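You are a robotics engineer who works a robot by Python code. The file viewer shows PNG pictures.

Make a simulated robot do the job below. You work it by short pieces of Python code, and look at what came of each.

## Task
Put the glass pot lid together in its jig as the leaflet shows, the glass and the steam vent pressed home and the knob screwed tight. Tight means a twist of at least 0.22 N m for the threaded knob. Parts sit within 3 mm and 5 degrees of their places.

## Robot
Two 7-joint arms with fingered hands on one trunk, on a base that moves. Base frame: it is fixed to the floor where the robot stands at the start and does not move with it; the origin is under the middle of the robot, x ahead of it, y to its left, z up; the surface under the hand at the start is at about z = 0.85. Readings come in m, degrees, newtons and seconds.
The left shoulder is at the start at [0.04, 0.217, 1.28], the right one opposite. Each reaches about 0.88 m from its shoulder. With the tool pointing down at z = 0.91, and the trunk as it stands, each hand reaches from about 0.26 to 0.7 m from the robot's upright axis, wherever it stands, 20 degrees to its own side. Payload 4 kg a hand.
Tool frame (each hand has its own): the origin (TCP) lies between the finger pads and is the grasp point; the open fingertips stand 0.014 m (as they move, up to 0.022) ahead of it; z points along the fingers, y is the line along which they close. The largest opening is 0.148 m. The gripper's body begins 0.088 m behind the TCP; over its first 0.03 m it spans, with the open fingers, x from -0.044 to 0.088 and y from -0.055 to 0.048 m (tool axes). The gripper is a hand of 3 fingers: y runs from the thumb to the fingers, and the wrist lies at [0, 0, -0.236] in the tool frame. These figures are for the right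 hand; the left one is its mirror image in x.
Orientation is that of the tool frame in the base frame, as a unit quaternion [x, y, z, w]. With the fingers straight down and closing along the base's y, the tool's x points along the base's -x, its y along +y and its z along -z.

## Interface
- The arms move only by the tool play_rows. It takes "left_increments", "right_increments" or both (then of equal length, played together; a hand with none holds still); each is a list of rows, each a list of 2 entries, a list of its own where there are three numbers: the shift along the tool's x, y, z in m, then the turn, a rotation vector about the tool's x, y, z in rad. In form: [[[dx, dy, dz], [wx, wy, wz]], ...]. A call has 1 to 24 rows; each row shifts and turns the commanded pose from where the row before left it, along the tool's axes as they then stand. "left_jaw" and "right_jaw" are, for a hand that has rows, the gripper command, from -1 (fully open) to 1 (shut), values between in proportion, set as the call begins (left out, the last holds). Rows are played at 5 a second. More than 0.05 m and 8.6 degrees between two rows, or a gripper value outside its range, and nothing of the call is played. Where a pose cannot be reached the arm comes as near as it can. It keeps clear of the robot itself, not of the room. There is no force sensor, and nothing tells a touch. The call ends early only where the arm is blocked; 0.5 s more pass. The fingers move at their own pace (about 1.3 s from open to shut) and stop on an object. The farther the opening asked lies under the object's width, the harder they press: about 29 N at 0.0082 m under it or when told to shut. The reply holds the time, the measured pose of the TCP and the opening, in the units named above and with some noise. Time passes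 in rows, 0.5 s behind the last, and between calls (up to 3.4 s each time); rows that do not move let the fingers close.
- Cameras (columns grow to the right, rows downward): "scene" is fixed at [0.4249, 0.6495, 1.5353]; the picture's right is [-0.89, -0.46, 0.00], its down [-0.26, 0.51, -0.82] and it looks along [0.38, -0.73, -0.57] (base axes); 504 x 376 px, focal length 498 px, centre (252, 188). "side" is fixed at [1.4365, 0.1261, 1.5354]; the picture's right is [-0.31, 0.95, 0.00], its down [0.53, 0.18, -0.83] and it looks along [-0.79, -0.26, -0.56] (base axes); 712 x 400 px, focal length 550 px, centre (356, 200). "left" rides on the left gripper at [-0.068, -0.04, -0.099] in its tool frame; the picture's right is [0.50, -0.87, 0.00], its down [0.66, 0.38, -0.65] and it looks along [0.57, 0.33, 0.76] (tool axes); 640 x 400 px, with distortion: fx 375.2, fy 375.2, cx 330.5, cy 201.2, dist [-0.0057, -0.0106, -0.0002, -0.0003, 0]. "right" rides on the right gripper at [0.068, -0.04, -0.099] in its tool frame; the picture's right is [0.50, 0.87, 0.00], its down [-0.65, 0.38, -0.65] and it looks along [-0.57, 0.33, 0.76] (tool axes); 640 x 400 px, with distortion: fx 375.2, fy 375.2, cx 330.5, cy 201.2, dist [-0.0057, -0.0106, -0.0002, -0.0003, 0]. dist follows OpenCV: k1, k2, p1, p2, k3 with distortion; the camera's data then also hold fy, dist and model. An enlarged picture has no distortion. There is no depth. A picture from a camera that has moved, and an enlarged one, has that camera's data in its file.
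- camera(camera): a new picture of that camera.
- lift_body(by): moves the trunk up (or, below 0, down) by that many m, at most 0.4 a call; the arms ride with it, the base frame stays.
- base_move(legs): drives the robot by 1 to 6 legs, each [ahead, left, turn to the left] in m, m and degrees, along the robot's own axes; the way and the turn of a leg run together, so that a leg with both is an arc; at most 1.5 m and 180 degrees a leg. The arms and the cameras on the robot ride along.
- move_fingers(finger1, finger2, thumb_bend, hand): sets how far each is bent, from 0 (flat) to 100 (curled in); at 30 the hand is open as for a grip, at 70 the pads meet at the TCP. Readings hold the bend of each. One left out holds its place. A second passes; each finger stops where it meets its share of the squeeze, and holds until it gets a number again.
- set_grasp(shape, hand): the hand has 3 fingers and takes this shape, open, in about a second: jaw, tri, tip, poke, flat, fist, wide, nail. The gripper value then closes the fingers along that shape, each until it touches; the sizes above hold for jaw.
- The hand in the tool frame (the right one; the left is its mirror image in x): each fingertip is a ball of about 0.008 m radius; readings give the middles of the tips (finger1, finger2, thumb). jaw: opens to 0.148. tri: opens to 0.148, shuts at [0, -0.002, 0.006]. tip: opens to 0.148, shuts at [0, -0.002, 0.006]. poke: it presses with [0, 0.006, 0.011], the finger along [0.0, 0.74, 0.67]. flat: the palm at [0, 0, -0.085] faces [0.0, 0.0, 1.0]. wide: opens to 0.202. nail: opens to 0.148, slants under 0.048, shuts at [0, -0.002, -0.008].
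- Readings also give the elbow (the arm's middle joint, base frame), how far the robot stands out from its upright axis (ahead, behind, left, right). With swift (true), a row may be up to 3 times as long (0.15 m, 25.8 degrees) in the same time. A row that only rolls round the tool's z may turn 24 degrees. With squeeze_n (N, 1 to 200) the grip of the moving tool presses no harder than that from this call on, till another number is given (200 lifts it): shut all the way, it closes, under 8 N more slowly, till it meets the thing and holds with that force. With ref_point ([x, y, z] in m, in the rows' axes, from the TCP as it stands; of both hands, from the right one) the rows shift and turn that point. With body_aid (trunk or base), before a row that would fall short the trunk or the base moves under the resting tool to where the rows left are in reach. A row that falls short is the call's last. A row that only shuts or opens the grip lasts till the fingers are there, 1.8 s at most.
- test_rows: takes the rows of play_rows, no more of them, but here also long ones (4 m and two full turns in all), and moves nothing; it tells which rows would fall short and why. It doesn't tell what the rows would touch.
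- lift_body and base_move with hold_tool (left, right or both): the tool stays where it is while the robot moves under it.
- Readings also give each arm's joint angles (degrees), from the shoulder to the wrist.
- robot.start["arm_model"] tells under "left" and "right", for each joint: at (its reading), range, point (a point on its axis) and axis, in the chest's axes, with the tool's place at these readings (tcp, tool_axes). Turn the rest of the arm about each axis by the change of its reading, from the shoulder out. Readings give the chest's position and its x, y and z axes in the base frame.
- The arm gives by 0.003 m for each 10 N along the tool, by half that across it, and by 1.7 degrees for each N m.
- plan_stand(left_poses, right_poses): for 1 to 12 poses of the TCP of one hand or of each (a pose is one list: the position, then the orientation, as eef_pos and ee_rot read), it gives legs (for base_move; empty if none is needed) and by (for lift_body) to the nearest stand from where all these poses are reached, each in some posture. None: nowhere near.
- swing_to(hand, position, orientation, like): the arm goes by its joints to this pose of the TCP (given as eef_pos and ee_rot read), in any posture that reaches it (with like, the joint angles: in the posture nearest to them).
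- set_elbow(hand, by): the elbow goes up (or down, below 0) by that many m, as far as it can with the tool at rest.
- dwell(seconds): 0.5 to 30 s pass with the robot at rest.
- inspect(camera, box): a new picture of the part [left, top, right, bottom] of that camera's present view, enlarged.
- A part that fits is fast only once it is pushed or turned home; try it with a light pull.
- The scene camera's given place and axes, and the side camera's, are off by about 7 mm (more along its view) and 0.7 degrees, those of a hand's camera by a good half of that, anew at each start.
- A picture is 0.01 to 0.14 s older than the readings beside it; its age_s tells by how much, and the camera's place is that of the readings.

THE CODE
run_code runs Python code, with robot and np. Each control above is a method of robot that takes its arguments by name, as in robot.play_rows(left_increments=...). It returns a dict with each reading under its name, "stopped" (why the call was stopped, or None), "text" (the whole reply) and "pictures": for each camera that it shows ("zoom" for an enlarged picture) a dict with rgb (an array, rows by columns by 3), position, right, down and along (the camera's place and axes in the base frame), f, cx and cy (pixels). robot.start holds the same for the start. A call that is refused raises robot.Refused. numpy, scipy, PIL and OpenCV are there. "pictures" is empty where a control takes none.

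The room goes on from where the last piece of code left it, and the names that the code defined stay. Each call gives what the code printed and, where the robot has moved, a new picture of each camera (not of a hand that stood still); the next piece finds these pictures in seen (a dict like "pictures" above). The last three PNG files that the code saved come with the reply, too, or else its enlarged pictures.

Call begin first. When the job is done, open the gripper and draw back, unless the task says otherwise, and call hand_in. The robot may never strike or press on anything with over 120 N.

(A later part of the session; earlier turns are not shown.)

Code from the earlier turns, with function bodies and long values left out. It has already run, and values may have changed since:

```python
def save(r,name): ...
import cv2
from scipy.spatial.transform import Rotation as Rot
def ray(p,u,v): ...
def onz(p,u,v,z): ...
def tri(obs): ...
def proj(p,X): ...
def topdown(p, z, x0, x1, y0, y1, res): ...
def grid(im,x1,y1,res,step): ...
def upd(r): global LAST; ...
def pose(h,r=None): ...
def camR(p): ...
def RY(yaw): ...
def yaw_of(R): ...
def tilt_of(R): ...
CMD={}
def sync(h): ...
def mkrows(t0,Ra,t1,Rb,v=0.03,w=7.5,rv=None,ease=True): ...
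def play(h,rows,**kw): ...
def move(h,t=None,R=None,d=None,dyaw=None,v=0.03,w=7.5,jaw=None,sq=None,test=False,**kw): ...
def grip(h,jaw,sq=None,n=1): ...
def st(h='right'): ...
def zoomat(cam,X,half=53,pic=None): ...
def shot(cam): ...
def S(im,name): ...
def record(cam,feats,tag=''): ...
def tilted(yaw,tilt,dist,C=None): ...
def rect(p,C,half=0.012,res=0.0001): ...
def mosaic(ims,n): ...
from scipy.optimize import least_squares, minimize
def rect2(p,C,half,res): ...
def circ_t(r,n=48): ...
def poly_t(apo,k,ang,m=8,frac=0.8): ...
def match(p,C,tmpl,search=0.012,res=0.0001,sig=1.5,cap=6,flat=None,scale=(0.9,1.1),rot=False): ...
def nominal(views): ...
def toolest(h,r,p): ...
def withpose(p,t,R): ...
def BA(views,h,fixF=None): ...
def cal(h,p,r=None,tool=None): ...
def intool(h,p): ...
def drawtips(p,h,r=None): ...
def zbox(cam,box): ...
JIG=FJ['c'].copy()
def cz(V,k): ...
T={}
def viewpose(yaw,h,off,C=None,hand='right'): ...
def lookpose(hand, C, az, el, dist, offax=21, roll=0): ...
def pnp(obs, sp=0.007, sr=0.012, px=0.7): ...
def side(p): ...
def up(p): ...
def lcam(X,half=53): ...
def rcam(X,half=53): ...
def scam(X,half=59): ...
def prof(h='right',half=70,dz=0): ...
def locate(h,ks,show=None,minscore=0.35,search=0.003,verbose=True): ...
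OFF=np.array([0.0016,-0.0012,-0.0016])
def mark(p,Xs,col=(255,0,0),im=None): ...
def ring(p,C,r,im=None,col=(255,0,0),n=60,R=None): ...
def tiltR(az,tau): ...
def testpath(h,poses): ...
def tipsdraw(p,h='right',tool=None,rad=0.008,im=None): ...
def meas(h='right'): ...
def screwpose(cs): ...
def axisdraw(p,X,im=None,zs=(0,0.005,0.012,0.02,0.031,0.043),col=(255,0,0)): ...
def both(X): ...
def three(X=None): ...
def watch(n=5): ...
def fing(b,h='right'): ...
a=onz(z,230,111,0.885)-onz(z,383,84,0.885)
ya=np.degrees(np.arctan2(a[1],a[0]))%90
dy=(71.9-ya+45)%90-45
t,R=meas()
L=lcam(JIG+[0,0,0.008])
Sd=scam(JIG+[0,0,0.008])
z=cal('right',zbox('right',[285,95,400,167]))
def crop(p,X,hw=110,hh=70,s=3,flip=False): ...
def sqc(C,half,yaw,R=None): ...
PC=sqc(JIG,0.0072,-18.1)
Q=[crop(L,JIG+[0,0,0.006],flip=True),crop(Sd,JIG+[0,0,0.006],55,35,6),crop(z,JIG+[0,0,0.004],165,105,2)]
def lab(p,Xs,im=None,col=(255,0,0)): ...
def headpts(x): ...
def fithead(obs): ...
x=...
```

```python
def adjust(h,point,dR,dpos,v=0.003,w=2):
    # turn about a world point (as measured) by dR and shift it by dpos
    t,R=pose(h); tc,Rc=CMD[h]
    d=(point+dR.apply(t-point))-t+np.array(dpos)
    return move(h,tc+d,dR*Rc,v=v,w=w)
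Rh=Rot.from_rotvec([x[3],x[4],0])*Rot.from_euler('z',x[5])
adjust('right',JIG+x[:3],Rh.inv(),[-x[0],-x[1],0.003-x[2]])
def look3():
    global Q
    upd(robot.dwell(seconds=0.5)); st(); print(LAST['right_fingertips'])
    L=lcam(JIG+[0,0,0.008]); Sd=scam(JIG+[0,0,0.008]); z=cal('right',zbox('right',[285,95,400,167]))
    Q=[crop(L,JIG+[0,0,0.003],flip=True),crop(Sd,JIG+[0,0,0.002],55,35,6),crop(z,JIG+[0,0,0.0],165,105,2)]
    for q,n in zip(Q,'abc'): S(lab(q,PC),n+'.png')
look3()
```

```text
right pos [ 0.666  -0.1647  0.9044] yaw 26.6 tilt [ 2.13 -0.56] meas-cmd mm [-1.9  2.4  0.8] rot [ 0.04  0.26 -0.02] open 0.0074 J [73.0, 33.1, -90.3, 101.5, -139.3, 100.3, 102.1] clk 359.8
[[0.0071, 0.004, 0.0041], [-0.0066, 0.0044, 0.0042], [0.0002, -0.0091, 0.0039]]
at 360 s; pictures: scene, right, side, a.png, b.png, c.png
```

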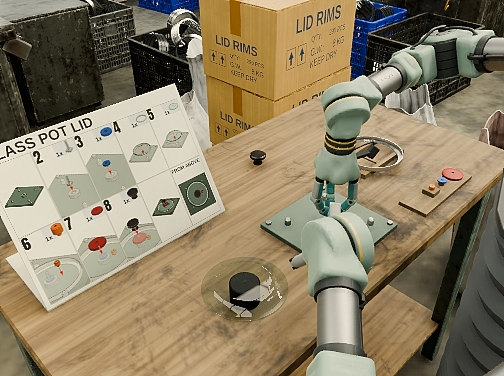

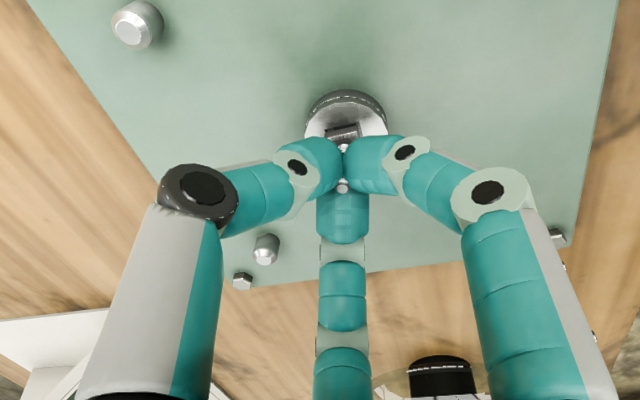

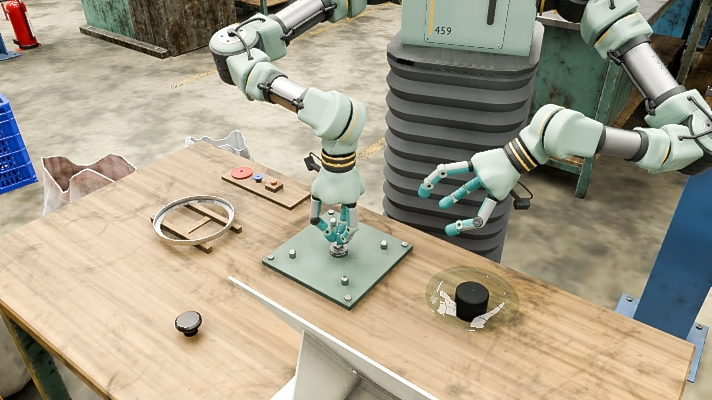

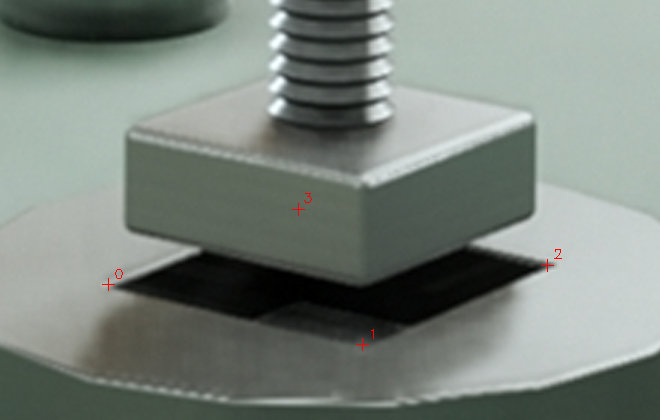

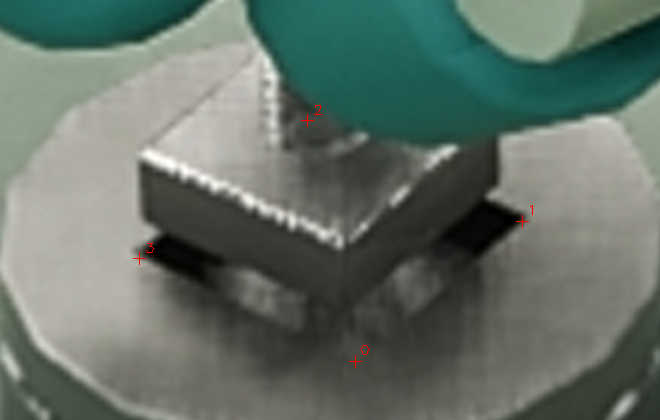

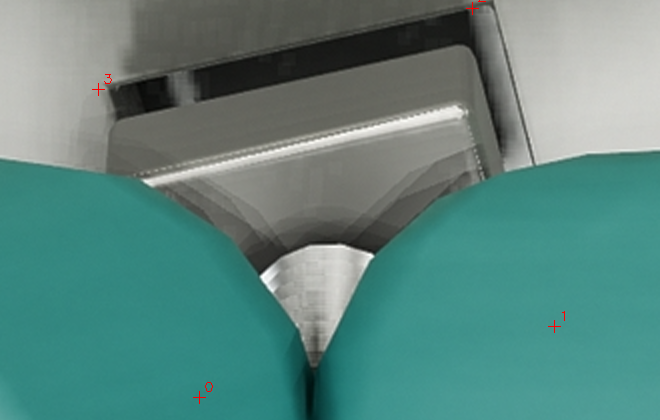

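```python
def azv(a): return np.array([np.cos(np.radians(a)),np.sin(np.radians(a)),0])
move('right',d=azv(108)*0.0005+[0,0,-0.0013],v=0.001)
look3()
```

```text
right pos [ 0.6658 -0.1641  0.904 ] yaw 26.6 tilt [ 2.13 -0.56] meas-cmd mm [-1.9  2.5  1.7] rot [ 0.04  0.26 -0.02] open 0.0074 J [72.9, 33.0, -90.3, 101.5, -139.4, 100.3, 102.2] clk 360.8
[[0.0071, 0.004, 0.0041], [-0.0066, 0.0044, 0.0042], [0.0002, -0.0091, 0.0039]]
at 361 s; pictures: scene, side, a.png, b.png, c.png
```

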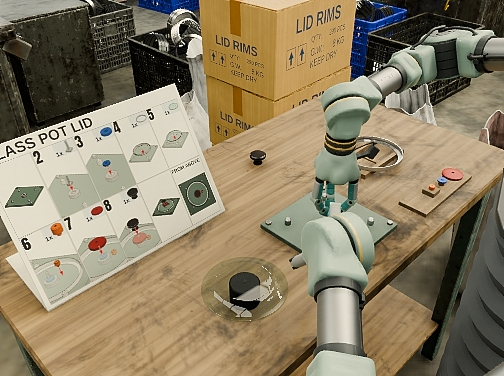

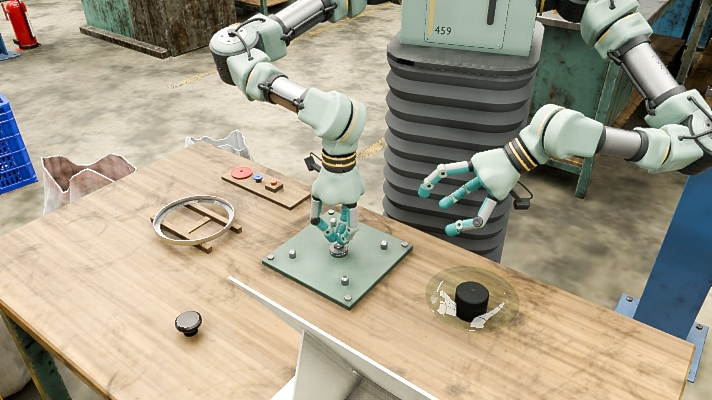

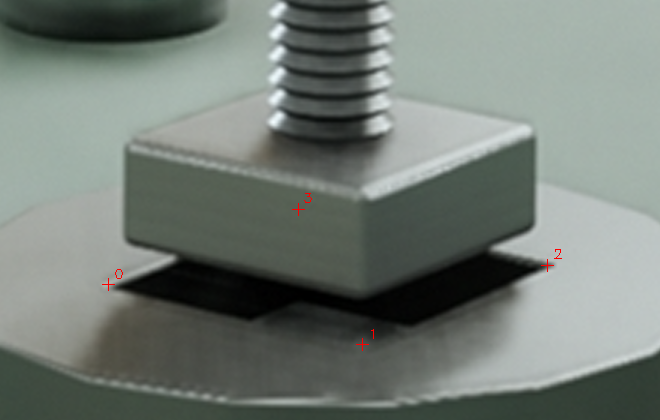

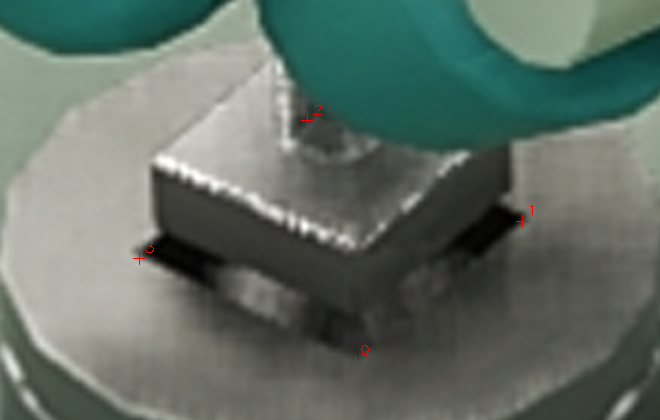

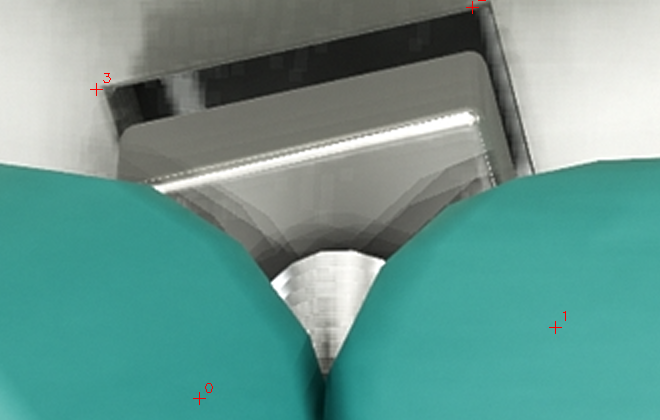

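```python
move('right',d=[0,0,-0.0035],v=0.0007)
look3()
```

```text
right pos [ 0.6648 -0.1642  0.9003] yaw 26.6 tilt [ 2.13 -0.56] meas-cmd mm [-2.9  2.4  1.5] rot [ 0.04  0.26 -0.02] open 0.0074 J [72.5, 33.0, -90.4, 101.3, -139.6, 99.9, 102.2] clk 362.8
[[0.0071, 0.004, 0.0041], [-0.0066, 0.0044, 0.0042], [0.0002, -0.0091, 0.0039]]
at 363 s; pictures: scene, right, side, a.png, b.png, c.png
```

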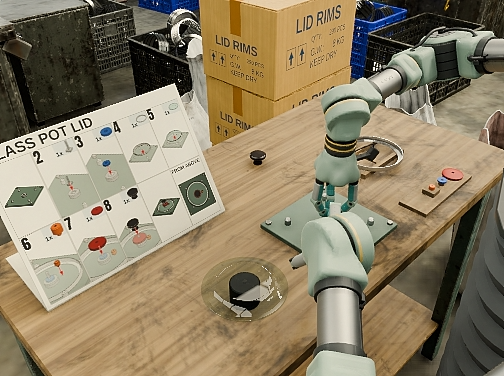

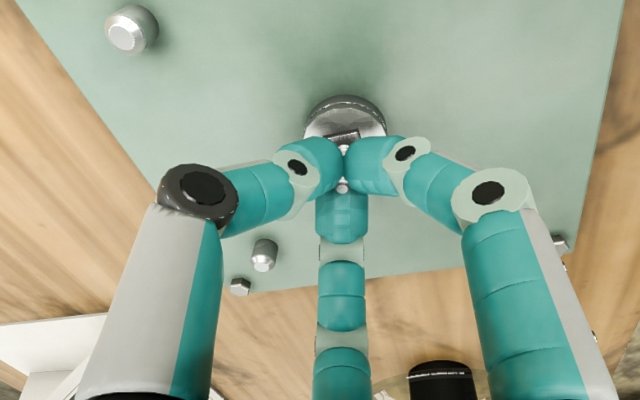

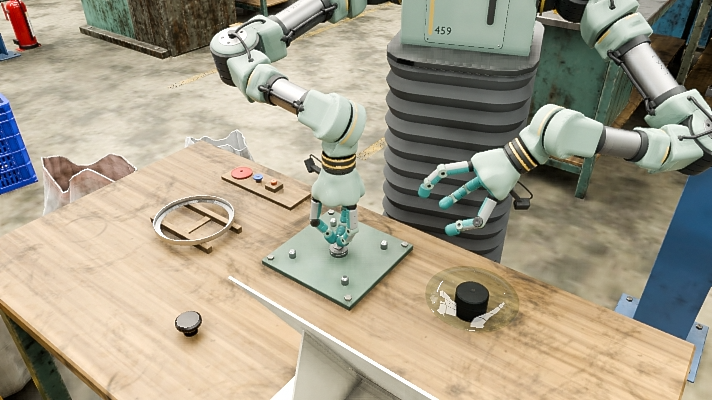

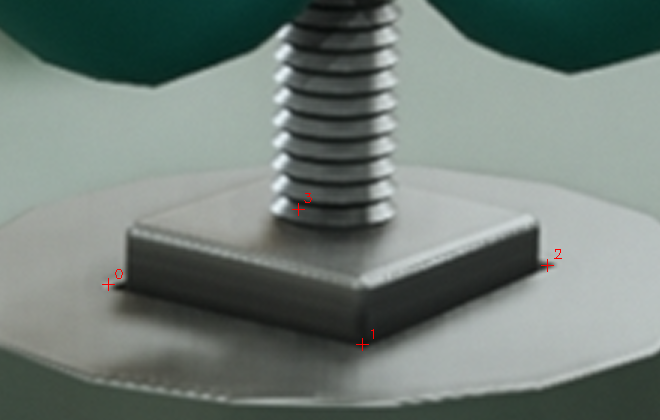

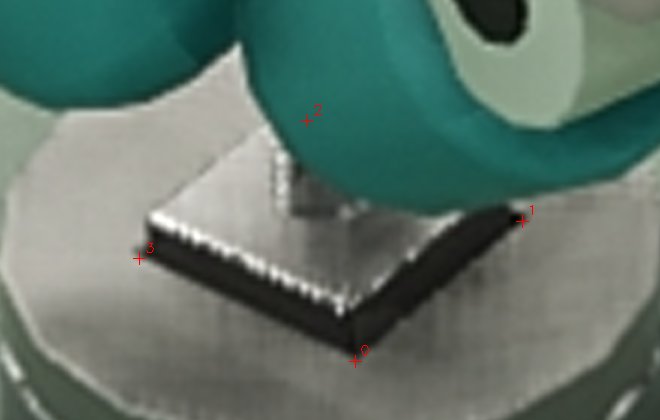

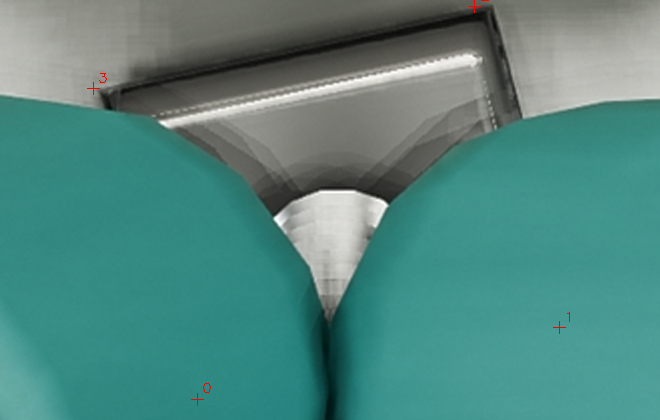

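```python
move('right',d=[0,0,-0.003],v=0.0007)
upd(robot.dwell(seconds=0.5)); st()
grip('right',0.6,sq=200)
move('right',d=[0,0,0.03],v=0.006)
upd(robot.dwell(seconds=0.5))
L=lcam(JIG+[0,0,0.010]); S(up(axisdraw(L,JIG,zs=(0.026,0.035))),'a.png'); Sd=scam(JIG+[0,0,0.008]); S(Sd,'b.png'); z=rcam(JIG+[0,0,0.008]); S(z,'c.png')
```

```text
right pos [ 0.6649 -0.1649  0.8969] yaw 26.6 tilt [ 2.13 -0.56] meas-cmd mm [-2.8  1.7  1.1] rot [ 0.04  0.26 -0.02] open 0.0081 J [72.2, 32.9, -90.4, 100.8, -139.7, 99.6, 102.2] clk 365.1
at 369 s; pictures: scene, right, side, a.png, b.png, c.png
```

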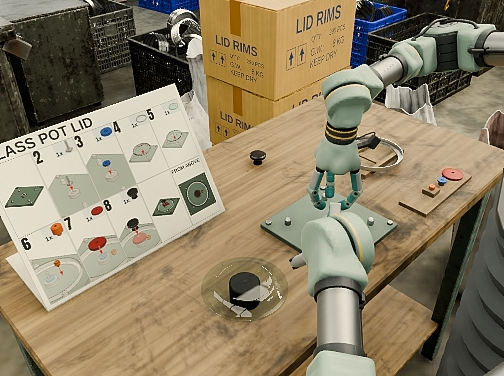

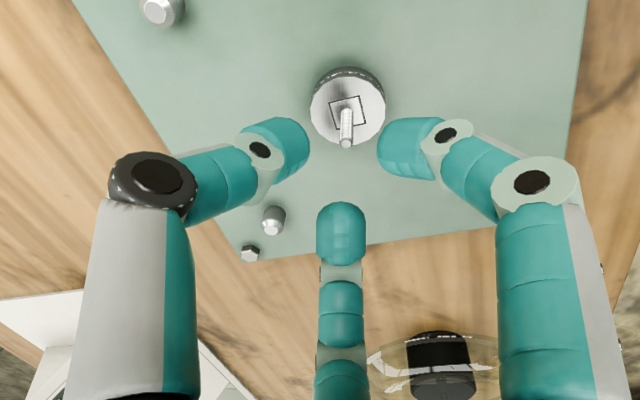

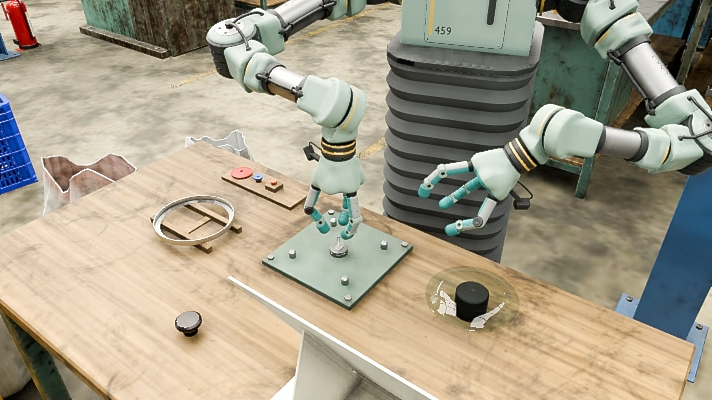

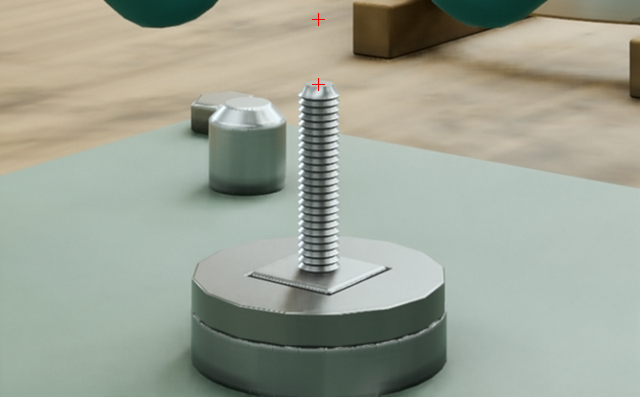

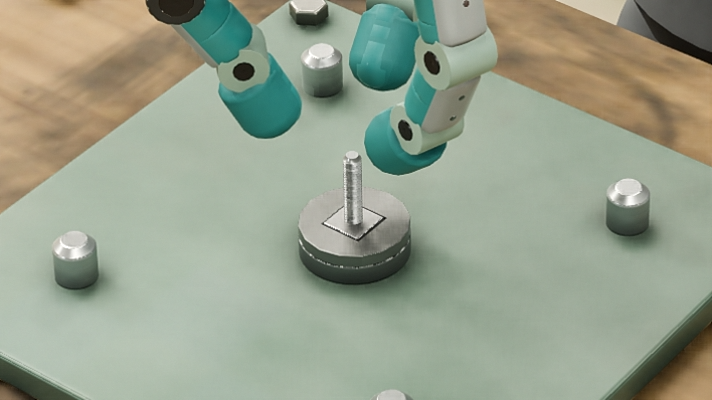

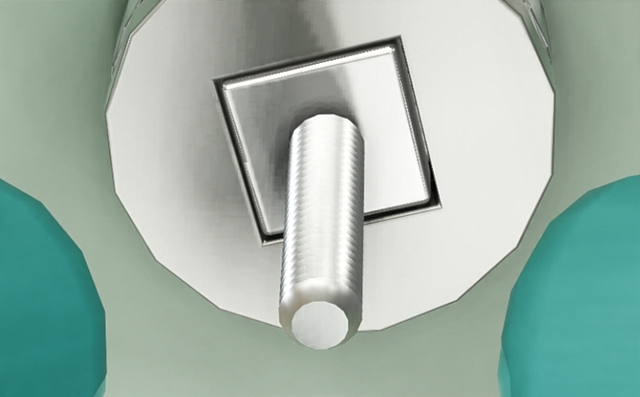

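```python
STIP=np.array([JIG[0],JIG[1],0.8995])
BL=T['blue'][0].copy()
move('right',[JIG[0],JIG[1],0.96],RY(50))
move('right',np.array([BL[0],BL[1],0.94])+OFF,RY(75))
grip('right',0.55)
move('right',np.array([BL[0],BL[1],0.905])+OFF,v=0.01)
def centre_on(X,kw,half=70,h='right'):
    t,R=meas(h); z=rcam(X,half) if h=='right' else lcam(X,half); m=match(z,X,search=0.004,**kw); t=z['tool'][0]
    return m['X']-t,m,z
e,m,z=centre_on(BL,dict(tmpl=circ_t(0.011,96),sig=1.3)); print(e*1000,m['score'],m['scale'],(m['X']-BL)*1000)
move('right',d=[e[0],e[1],-0.015],v=0.005)
e,m,z=centre_on(BL,dict(tmpl=circ_t(0.011,96),sig=1.3)); print(e*1000,m['score'],m['scale'],(m['X']-BL)*1000); st(); print(LAST['right_fingertips'])
S(ring(z,m['X'],0.011),'a.png'); Sd=scam(BL); S(Sd,'b.png')
```

```text
[  1.6065  -0.0186 -31.4898] 0.9215113396443885 1.0011860043947574 [0.5128 0.4203 0.    ]
[ -0.2616  -0.6259 -15.6605] 0.9165432085281568 0.9960641054016872 [0.9364 0.9876 0.    ]
right pos [ 0.4793 -0.4276  0.8892] yaw 74.9 tilt [-0.32  0.04] meas-cmd mm [-2.1  2.9  0.8] rot [ 0.04  0.32 -0.11] open 0.0348 J [70.8, 83.0, -101.9, 126.2, -133.9, 79.4, 40.4] clk 378.9
[[0.0208, 0.012, 0.0054], [-0.0218, 0.0118, 0.0057], [0.0003, -0.0252, 0.0055]]
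at 379 s; pictures: scene, right, side, a.png, b.png
```

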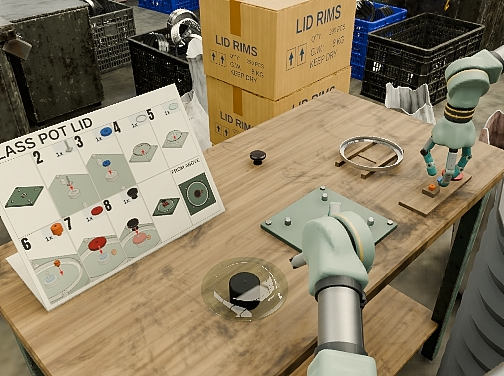

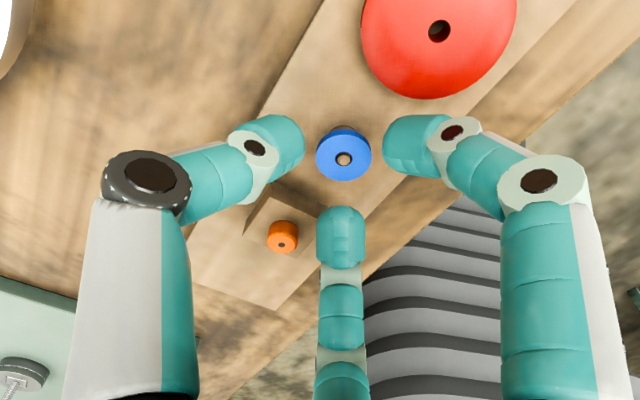

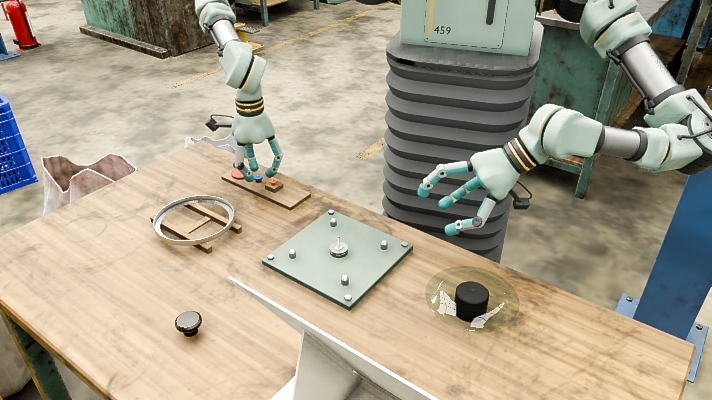

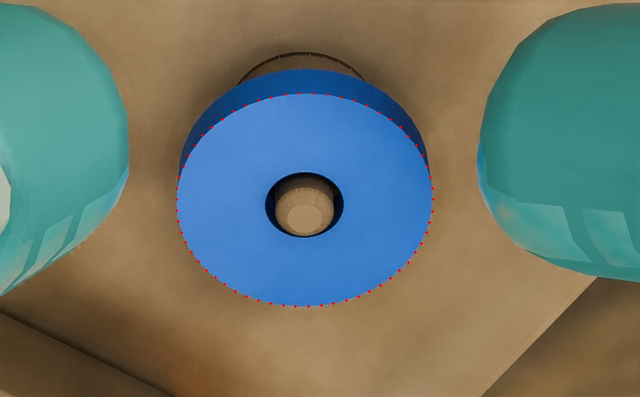

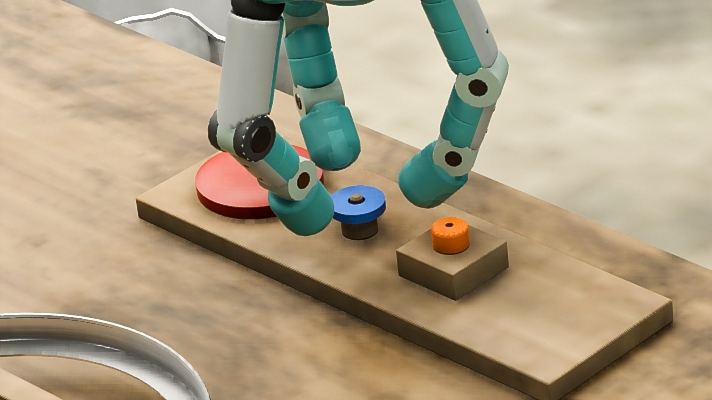

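```python
grip('right',0.6)
move('right',d=[e[0],e[1],-0.0118],v=0.003)
e,m,z=centre_on(BL,dict(tmpl=circ_t(0.011,96),sig=1.3)); print(e*1000,m['score'],m['scale'],(m['X']-BL)*1000); st(); print(LAST['right_fingertips'])
S(ring(z,m['X'],0.011),'a.png'); Sd=scam(BL); S(tipsdraw(Sd),'b.png')
```

```text
[-0.8936  0.6887 -3.5643] 0.9604506272199193 1.003393051543526 [0.1513 1.0048 0.    ]
right pos [ 0.48   -0.4287  0.8774] yaw 74.9 tilt [-0.34 -0.12] meas-cmd mm [-1.1  2.5  0.8] rot [-0.12  0.34 -0.11] open 0.0288 J [69.0, 82.1, -102.4, 124.8, -134.5, 77.1, 41.6] clk 381.7
[[0.0202, 0.0104, 0.0057], [-0.0194, 0.0117, 0.0063], [0.0001, -0.0229, 0.0064]]
at 382 s; pictures: scene, right, side, a.png, b.png
```

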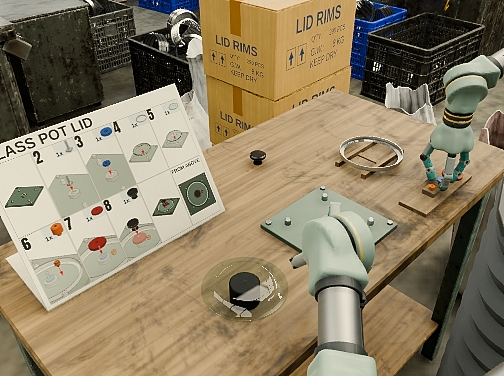

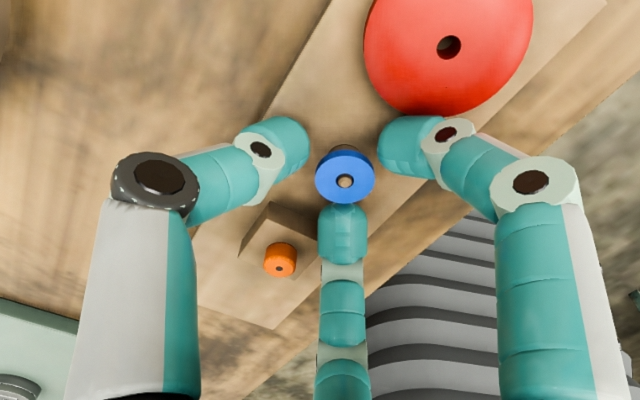

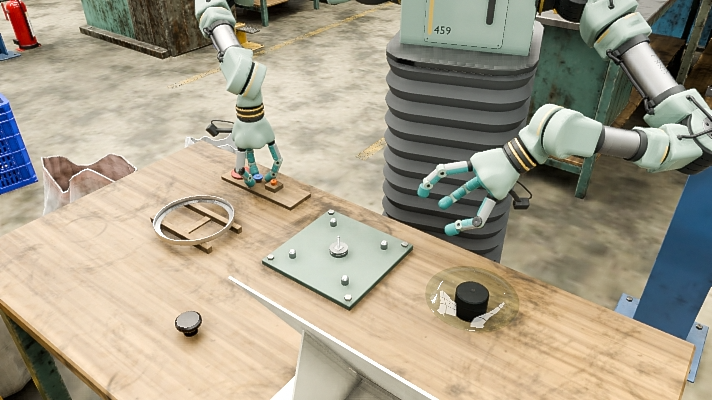

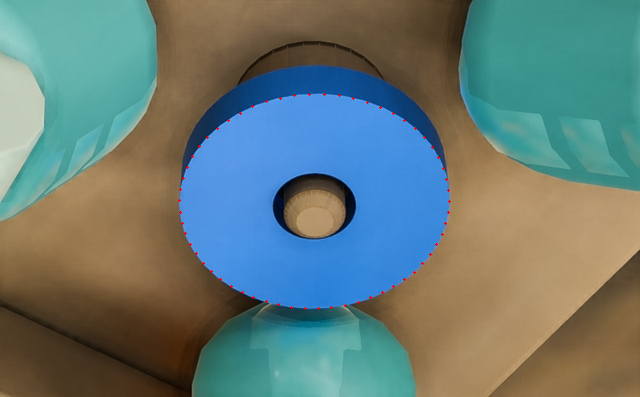

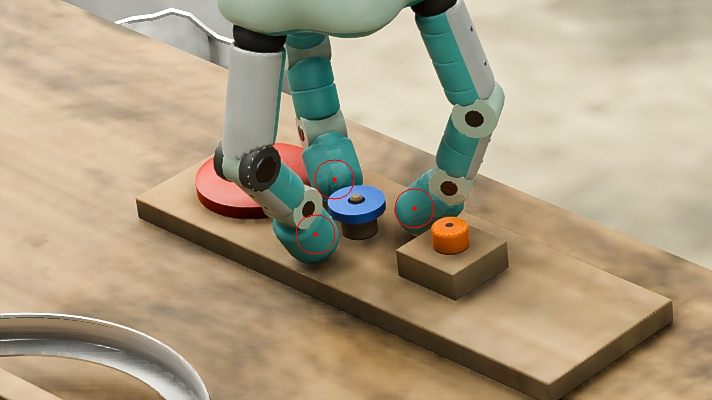

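```python
move('right',d=[-0.0009,0.0004,0])
ims=[]
def two(X):
    ims.append(zbox('right',[275,130,410,214])['rgb']); ims.append(scam(X)['rgb'][:397,36:676])
grip('right',0.75,sq=200); watch(4); two(BL); print(LAST['right_opening'])
move('right',d=[0,0,0.002],v=0.001); watch(6); two(BL)
S(mosaic(ims,2),'a.png')
```

```text
r [16.6 14.6 15.4] z [4.7 4.8 4.5] spread 1.6
0.0213
 r [16.3 16.5 15.4] z [3.9 5.1 4.5] spread 1.7
at 390 s; pictures: scene, right, side, a.png
```

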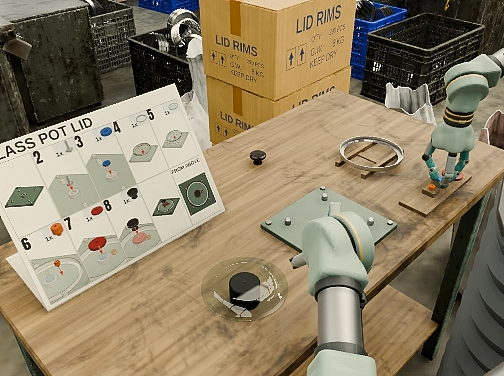

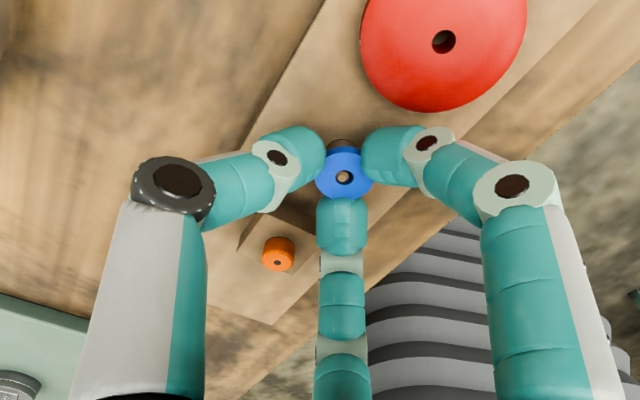

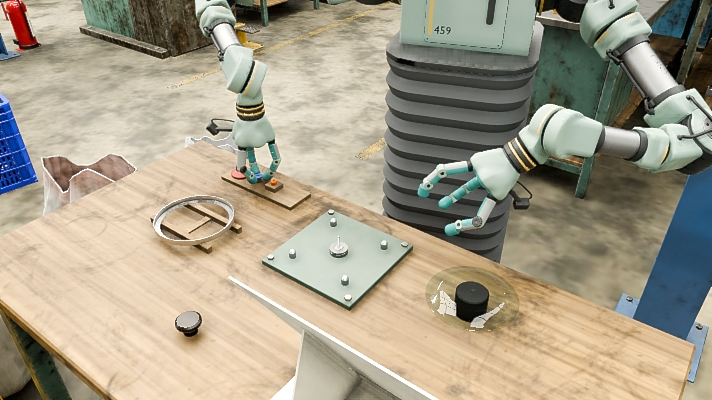

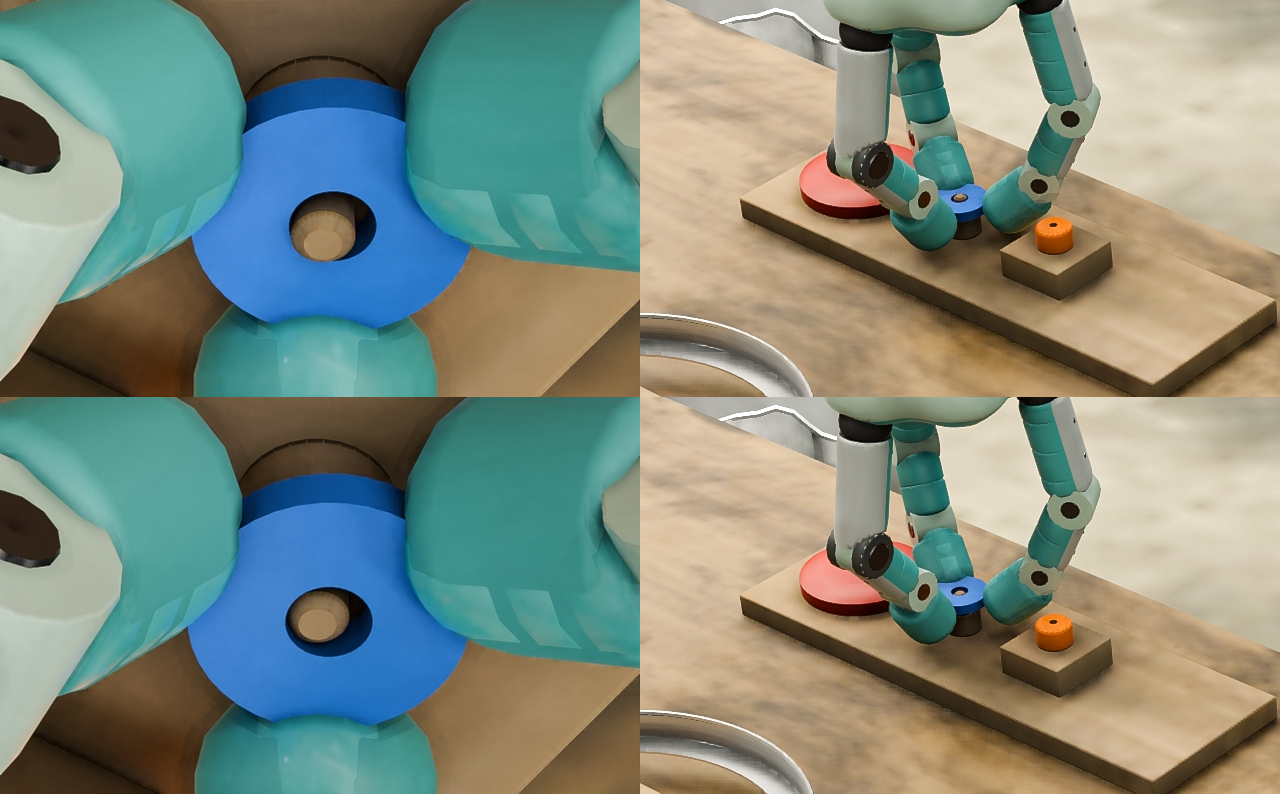

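```python
ims=[]
move('right',d=[0,0,0.005],v=0.0015); upd(robot.dwell(seconds=3)); two(BL)
move('right',d=[0,0,0.04],v=0.008)
move('right',np.array([JIG[0],JIG[1],0.925])+OFF,RY(50),v=0.015,w=4)
move('right',d=[0,0,-0.011],v=0.004)
t,R=meas(); st(); print((t-JIG)*1000); two(STIP)
S(mosaic(ims,2),'a.png')
L=lcam(STIP); S(up(axisdraw(L,STIP,zs=(0,0.008,0.012))),'b.png')
```

```text
right pos [ 0.6645 -0.165   0.9143] yaw 50.0 tilt [-0.1  -0.05] meas-cmd mm [-2.9  0.6  1.9] rot [-0.05  0.1  -0.05] open 0.0201 J [76.9, 32.9, -93.6, 100.2, -132.7, 97.8, 79.0] clk 405.1
[-1.0111 -0.1574 39.9851]
at 405 s; pictures: scene, right, side, a.png, b.png
```

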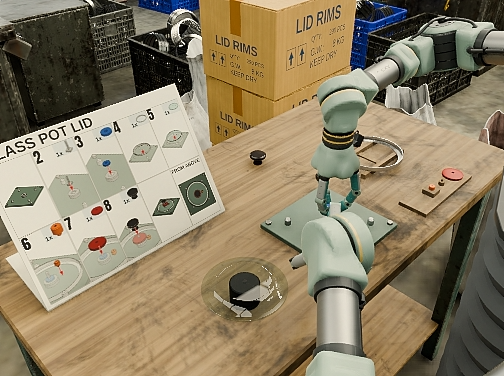

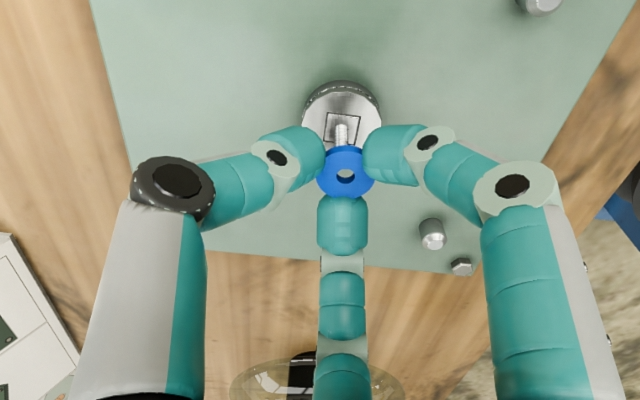

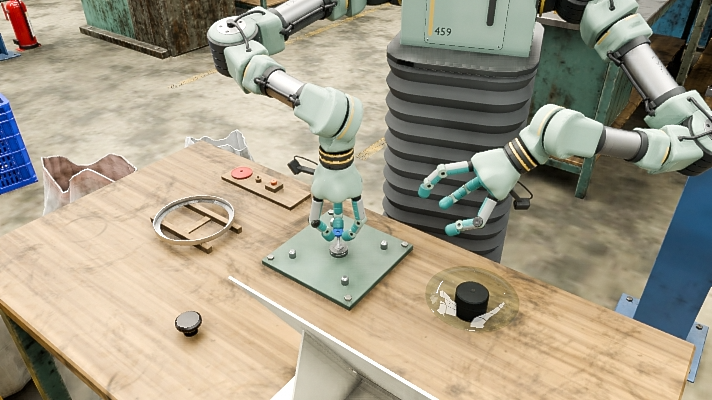

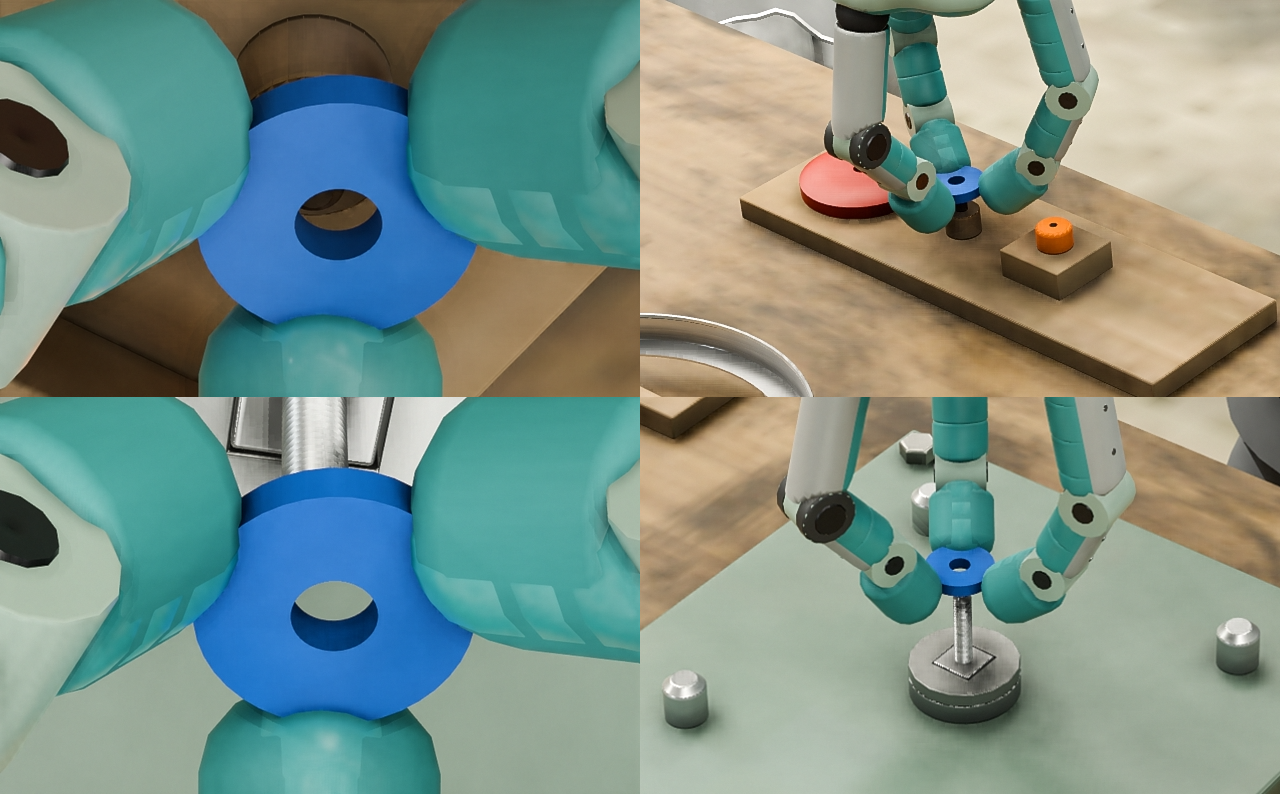

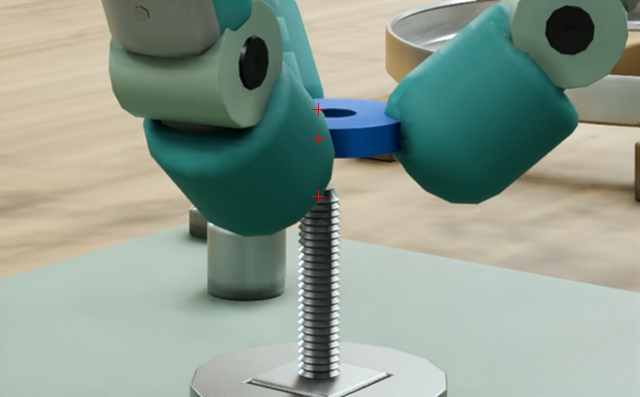

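```python
def holepos(Xg,r,kw={},cams=('right','side')):
    obs=[];vis=[]
    for cam in cams:
        p=rcam(Xg,60) if cam=='right' else (scam(Xg) if cam=='side' else lcam(Xg))
        m=match(p,Xg,circ_t(r),search=0.003,sig=1.3 if cam=='right' else 2.2,**kw); obs.append((p,*m['uv'])); vis.append(cv2.resize(m['vis'],(200,200))); print(cam,round(m['score'],2),round(m['scale'],3))
    X,e=tri(obs); return X,e,vis
X,e,vis=holepos(t+[0,0,-0.0025],0.0033); print((X-STIP)*1000,e); S(mosaic(vis,2),'c.png')
print('left view u of hole',639-proj(L,X)[0][0])
move('right',d=[STIP[0]-X[0],STIP[1]-X[1],STIP[2]+0.006-X[2]],v=0.002)
t,R=meas()
X,e,vis=holepos(t+[0,0,-0.0025],0.0033); print((X-STIP)*1000,e)
L=lcam(STIP); S(up(ring(L,X,0.0033,axisdraw(L,STIP,zs=(0,0.006)),(255,255,0),20)),'a.png'); z=rcam(STIP,60); S(axisdraw(z,STIP,zs=(-0.02,-0.01,0,X[2]-STIP[2])),'b.png')
```

```text
right 0.93 1.014
side 0.73 1.01
[-2.0565 -1.2371 10.695 ] [0.0001, 0.0001]
left view u of hole 334.9559181066506
right 0.93 1.011
side 0.7 1.018
[0.4648 0.224  6.8786] [0.0002, 0.0002]
at 407 s; pictures: scene, right, side, c.png, a.png, b.png
```

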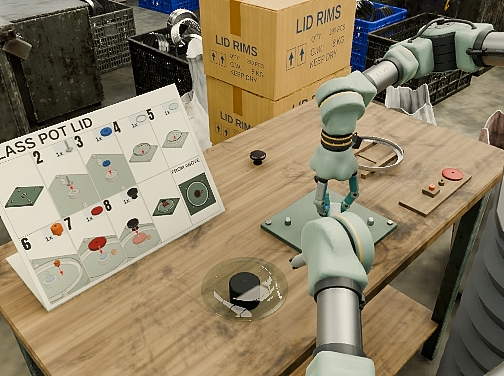

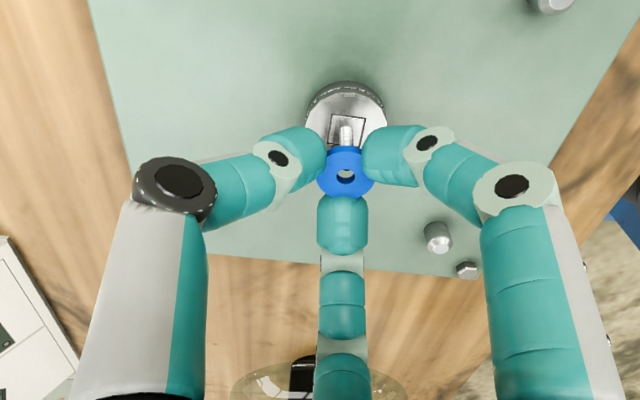

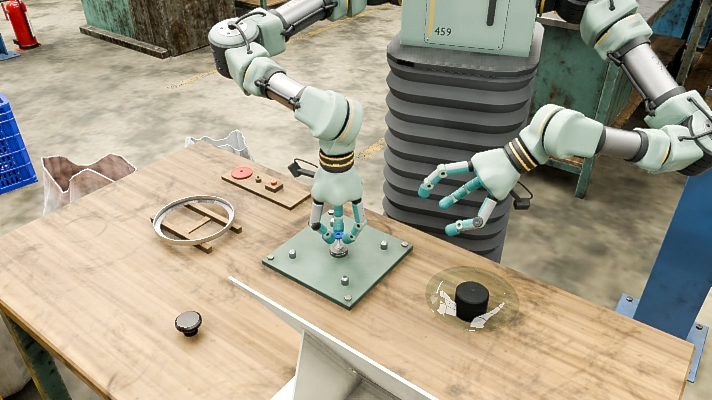

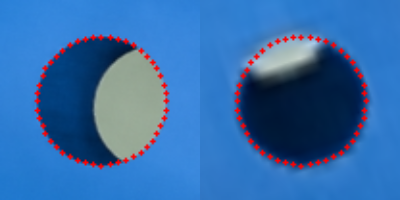

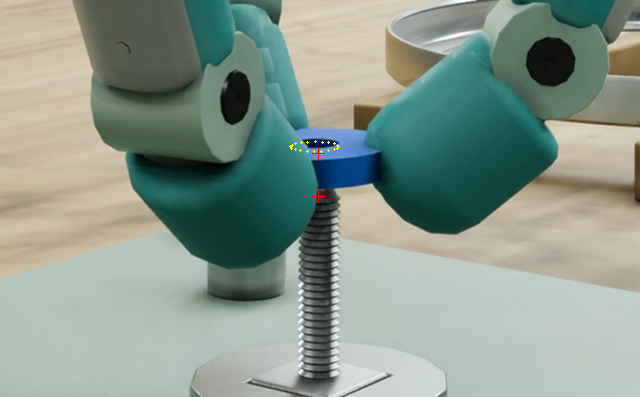

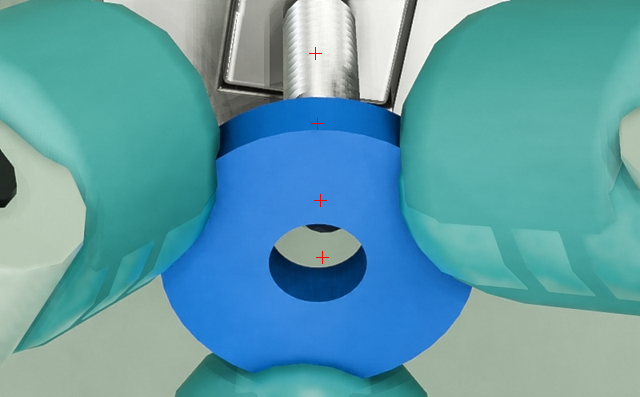

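```python
move('right',d=azv(195)*0.0006)
move('right',d=[0,0,-0.008],v=0.001)
t,R=meas(); st()
L=lcam(STIP-[0,0,0.008]); S(up(L),'a.png'); z=rcam(STIP,60); S(z,'b.png')
```

```text
right pos [ 0.6667 -0.1633  0.9007] yaw 50.0 tilt [-0.26  0.01] meas-cmd mm [-2.2  1.2  1. ] rot [ 0.01  0.26 -0.05] open 0.0199 J [75.5, 32.4, -93.9, 98.8, -133.3, 96.5, 78.9] clk 411.1
at 411 s; pictures: scene, right, side, a.png, b.png
```

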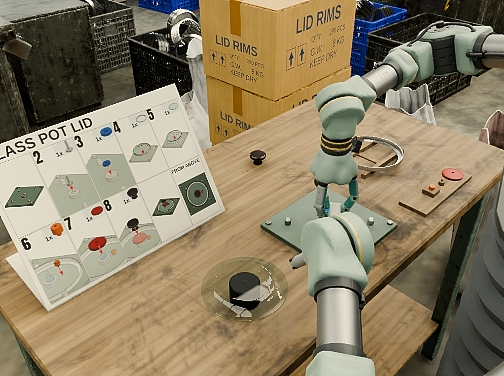

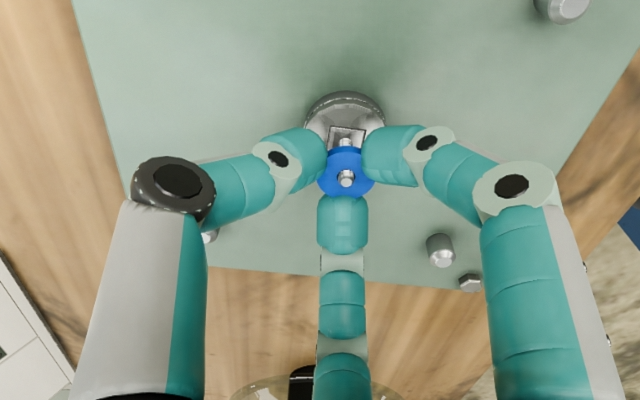

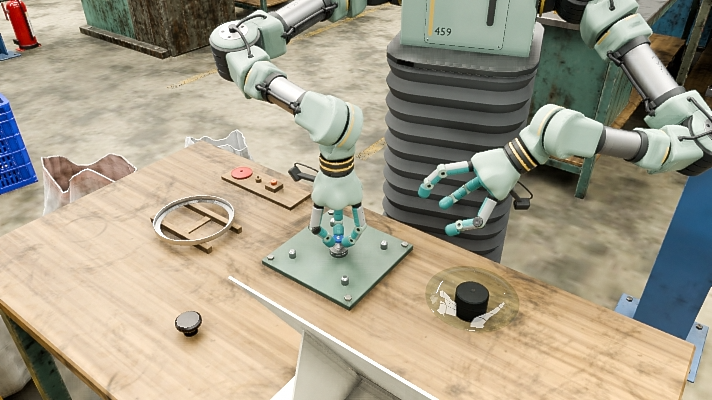

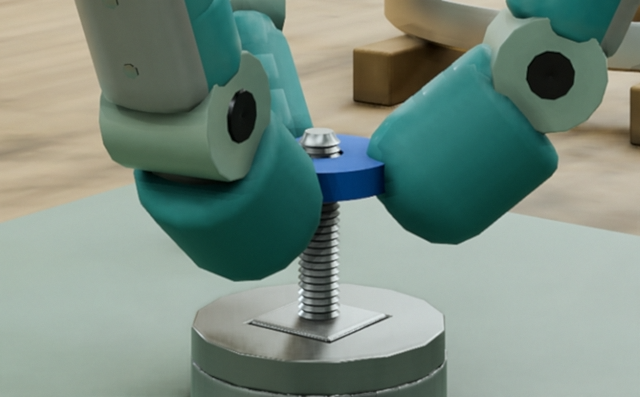

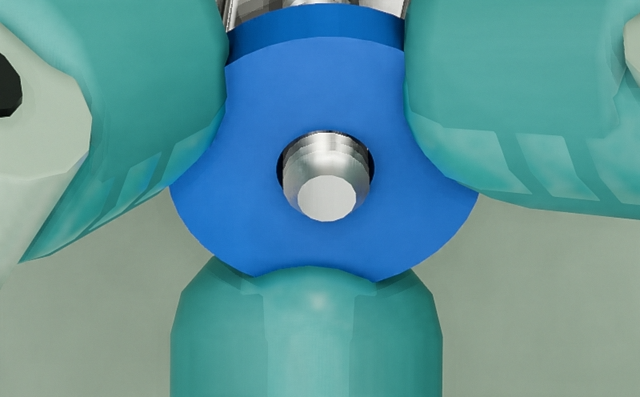

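```python
move('right',d=[0,0,-0.0105],v=0.0012)
t,R=meas(); st(); ims=[up(lcam(STIP-[0,0,0.012]))]
grip('right',0.5); upd(robot.dwell(seconds=0.5)); ims.append(up(lcam(STIP-[0,0,0.012])))
move('right',d=[0,0,0.04],v=0.008); upd(robot.dwell(seconds=0.5)); ims.append(up(lcam(STIP-[0,0,0.012]))); ims.append(rcam(STIP-[0,0,0.018])['rgb'])
S(mosaic(ims,2),'a.png')
```

```text
right pos [ 0.6665 -0.1632  0.8892] yaw 50.0 tilt [-0.26  0.01] meas-cmd mm [-2.4  1.3 -0. ] rot [ 0.01  0.26 -0.05] open 0.0205 J [74.4, 32.1, -94.1, 97.9, -133.9, 95.5, 79.0] clk 414.5
at 419 s; pictures: scene, right, side, a.png
```

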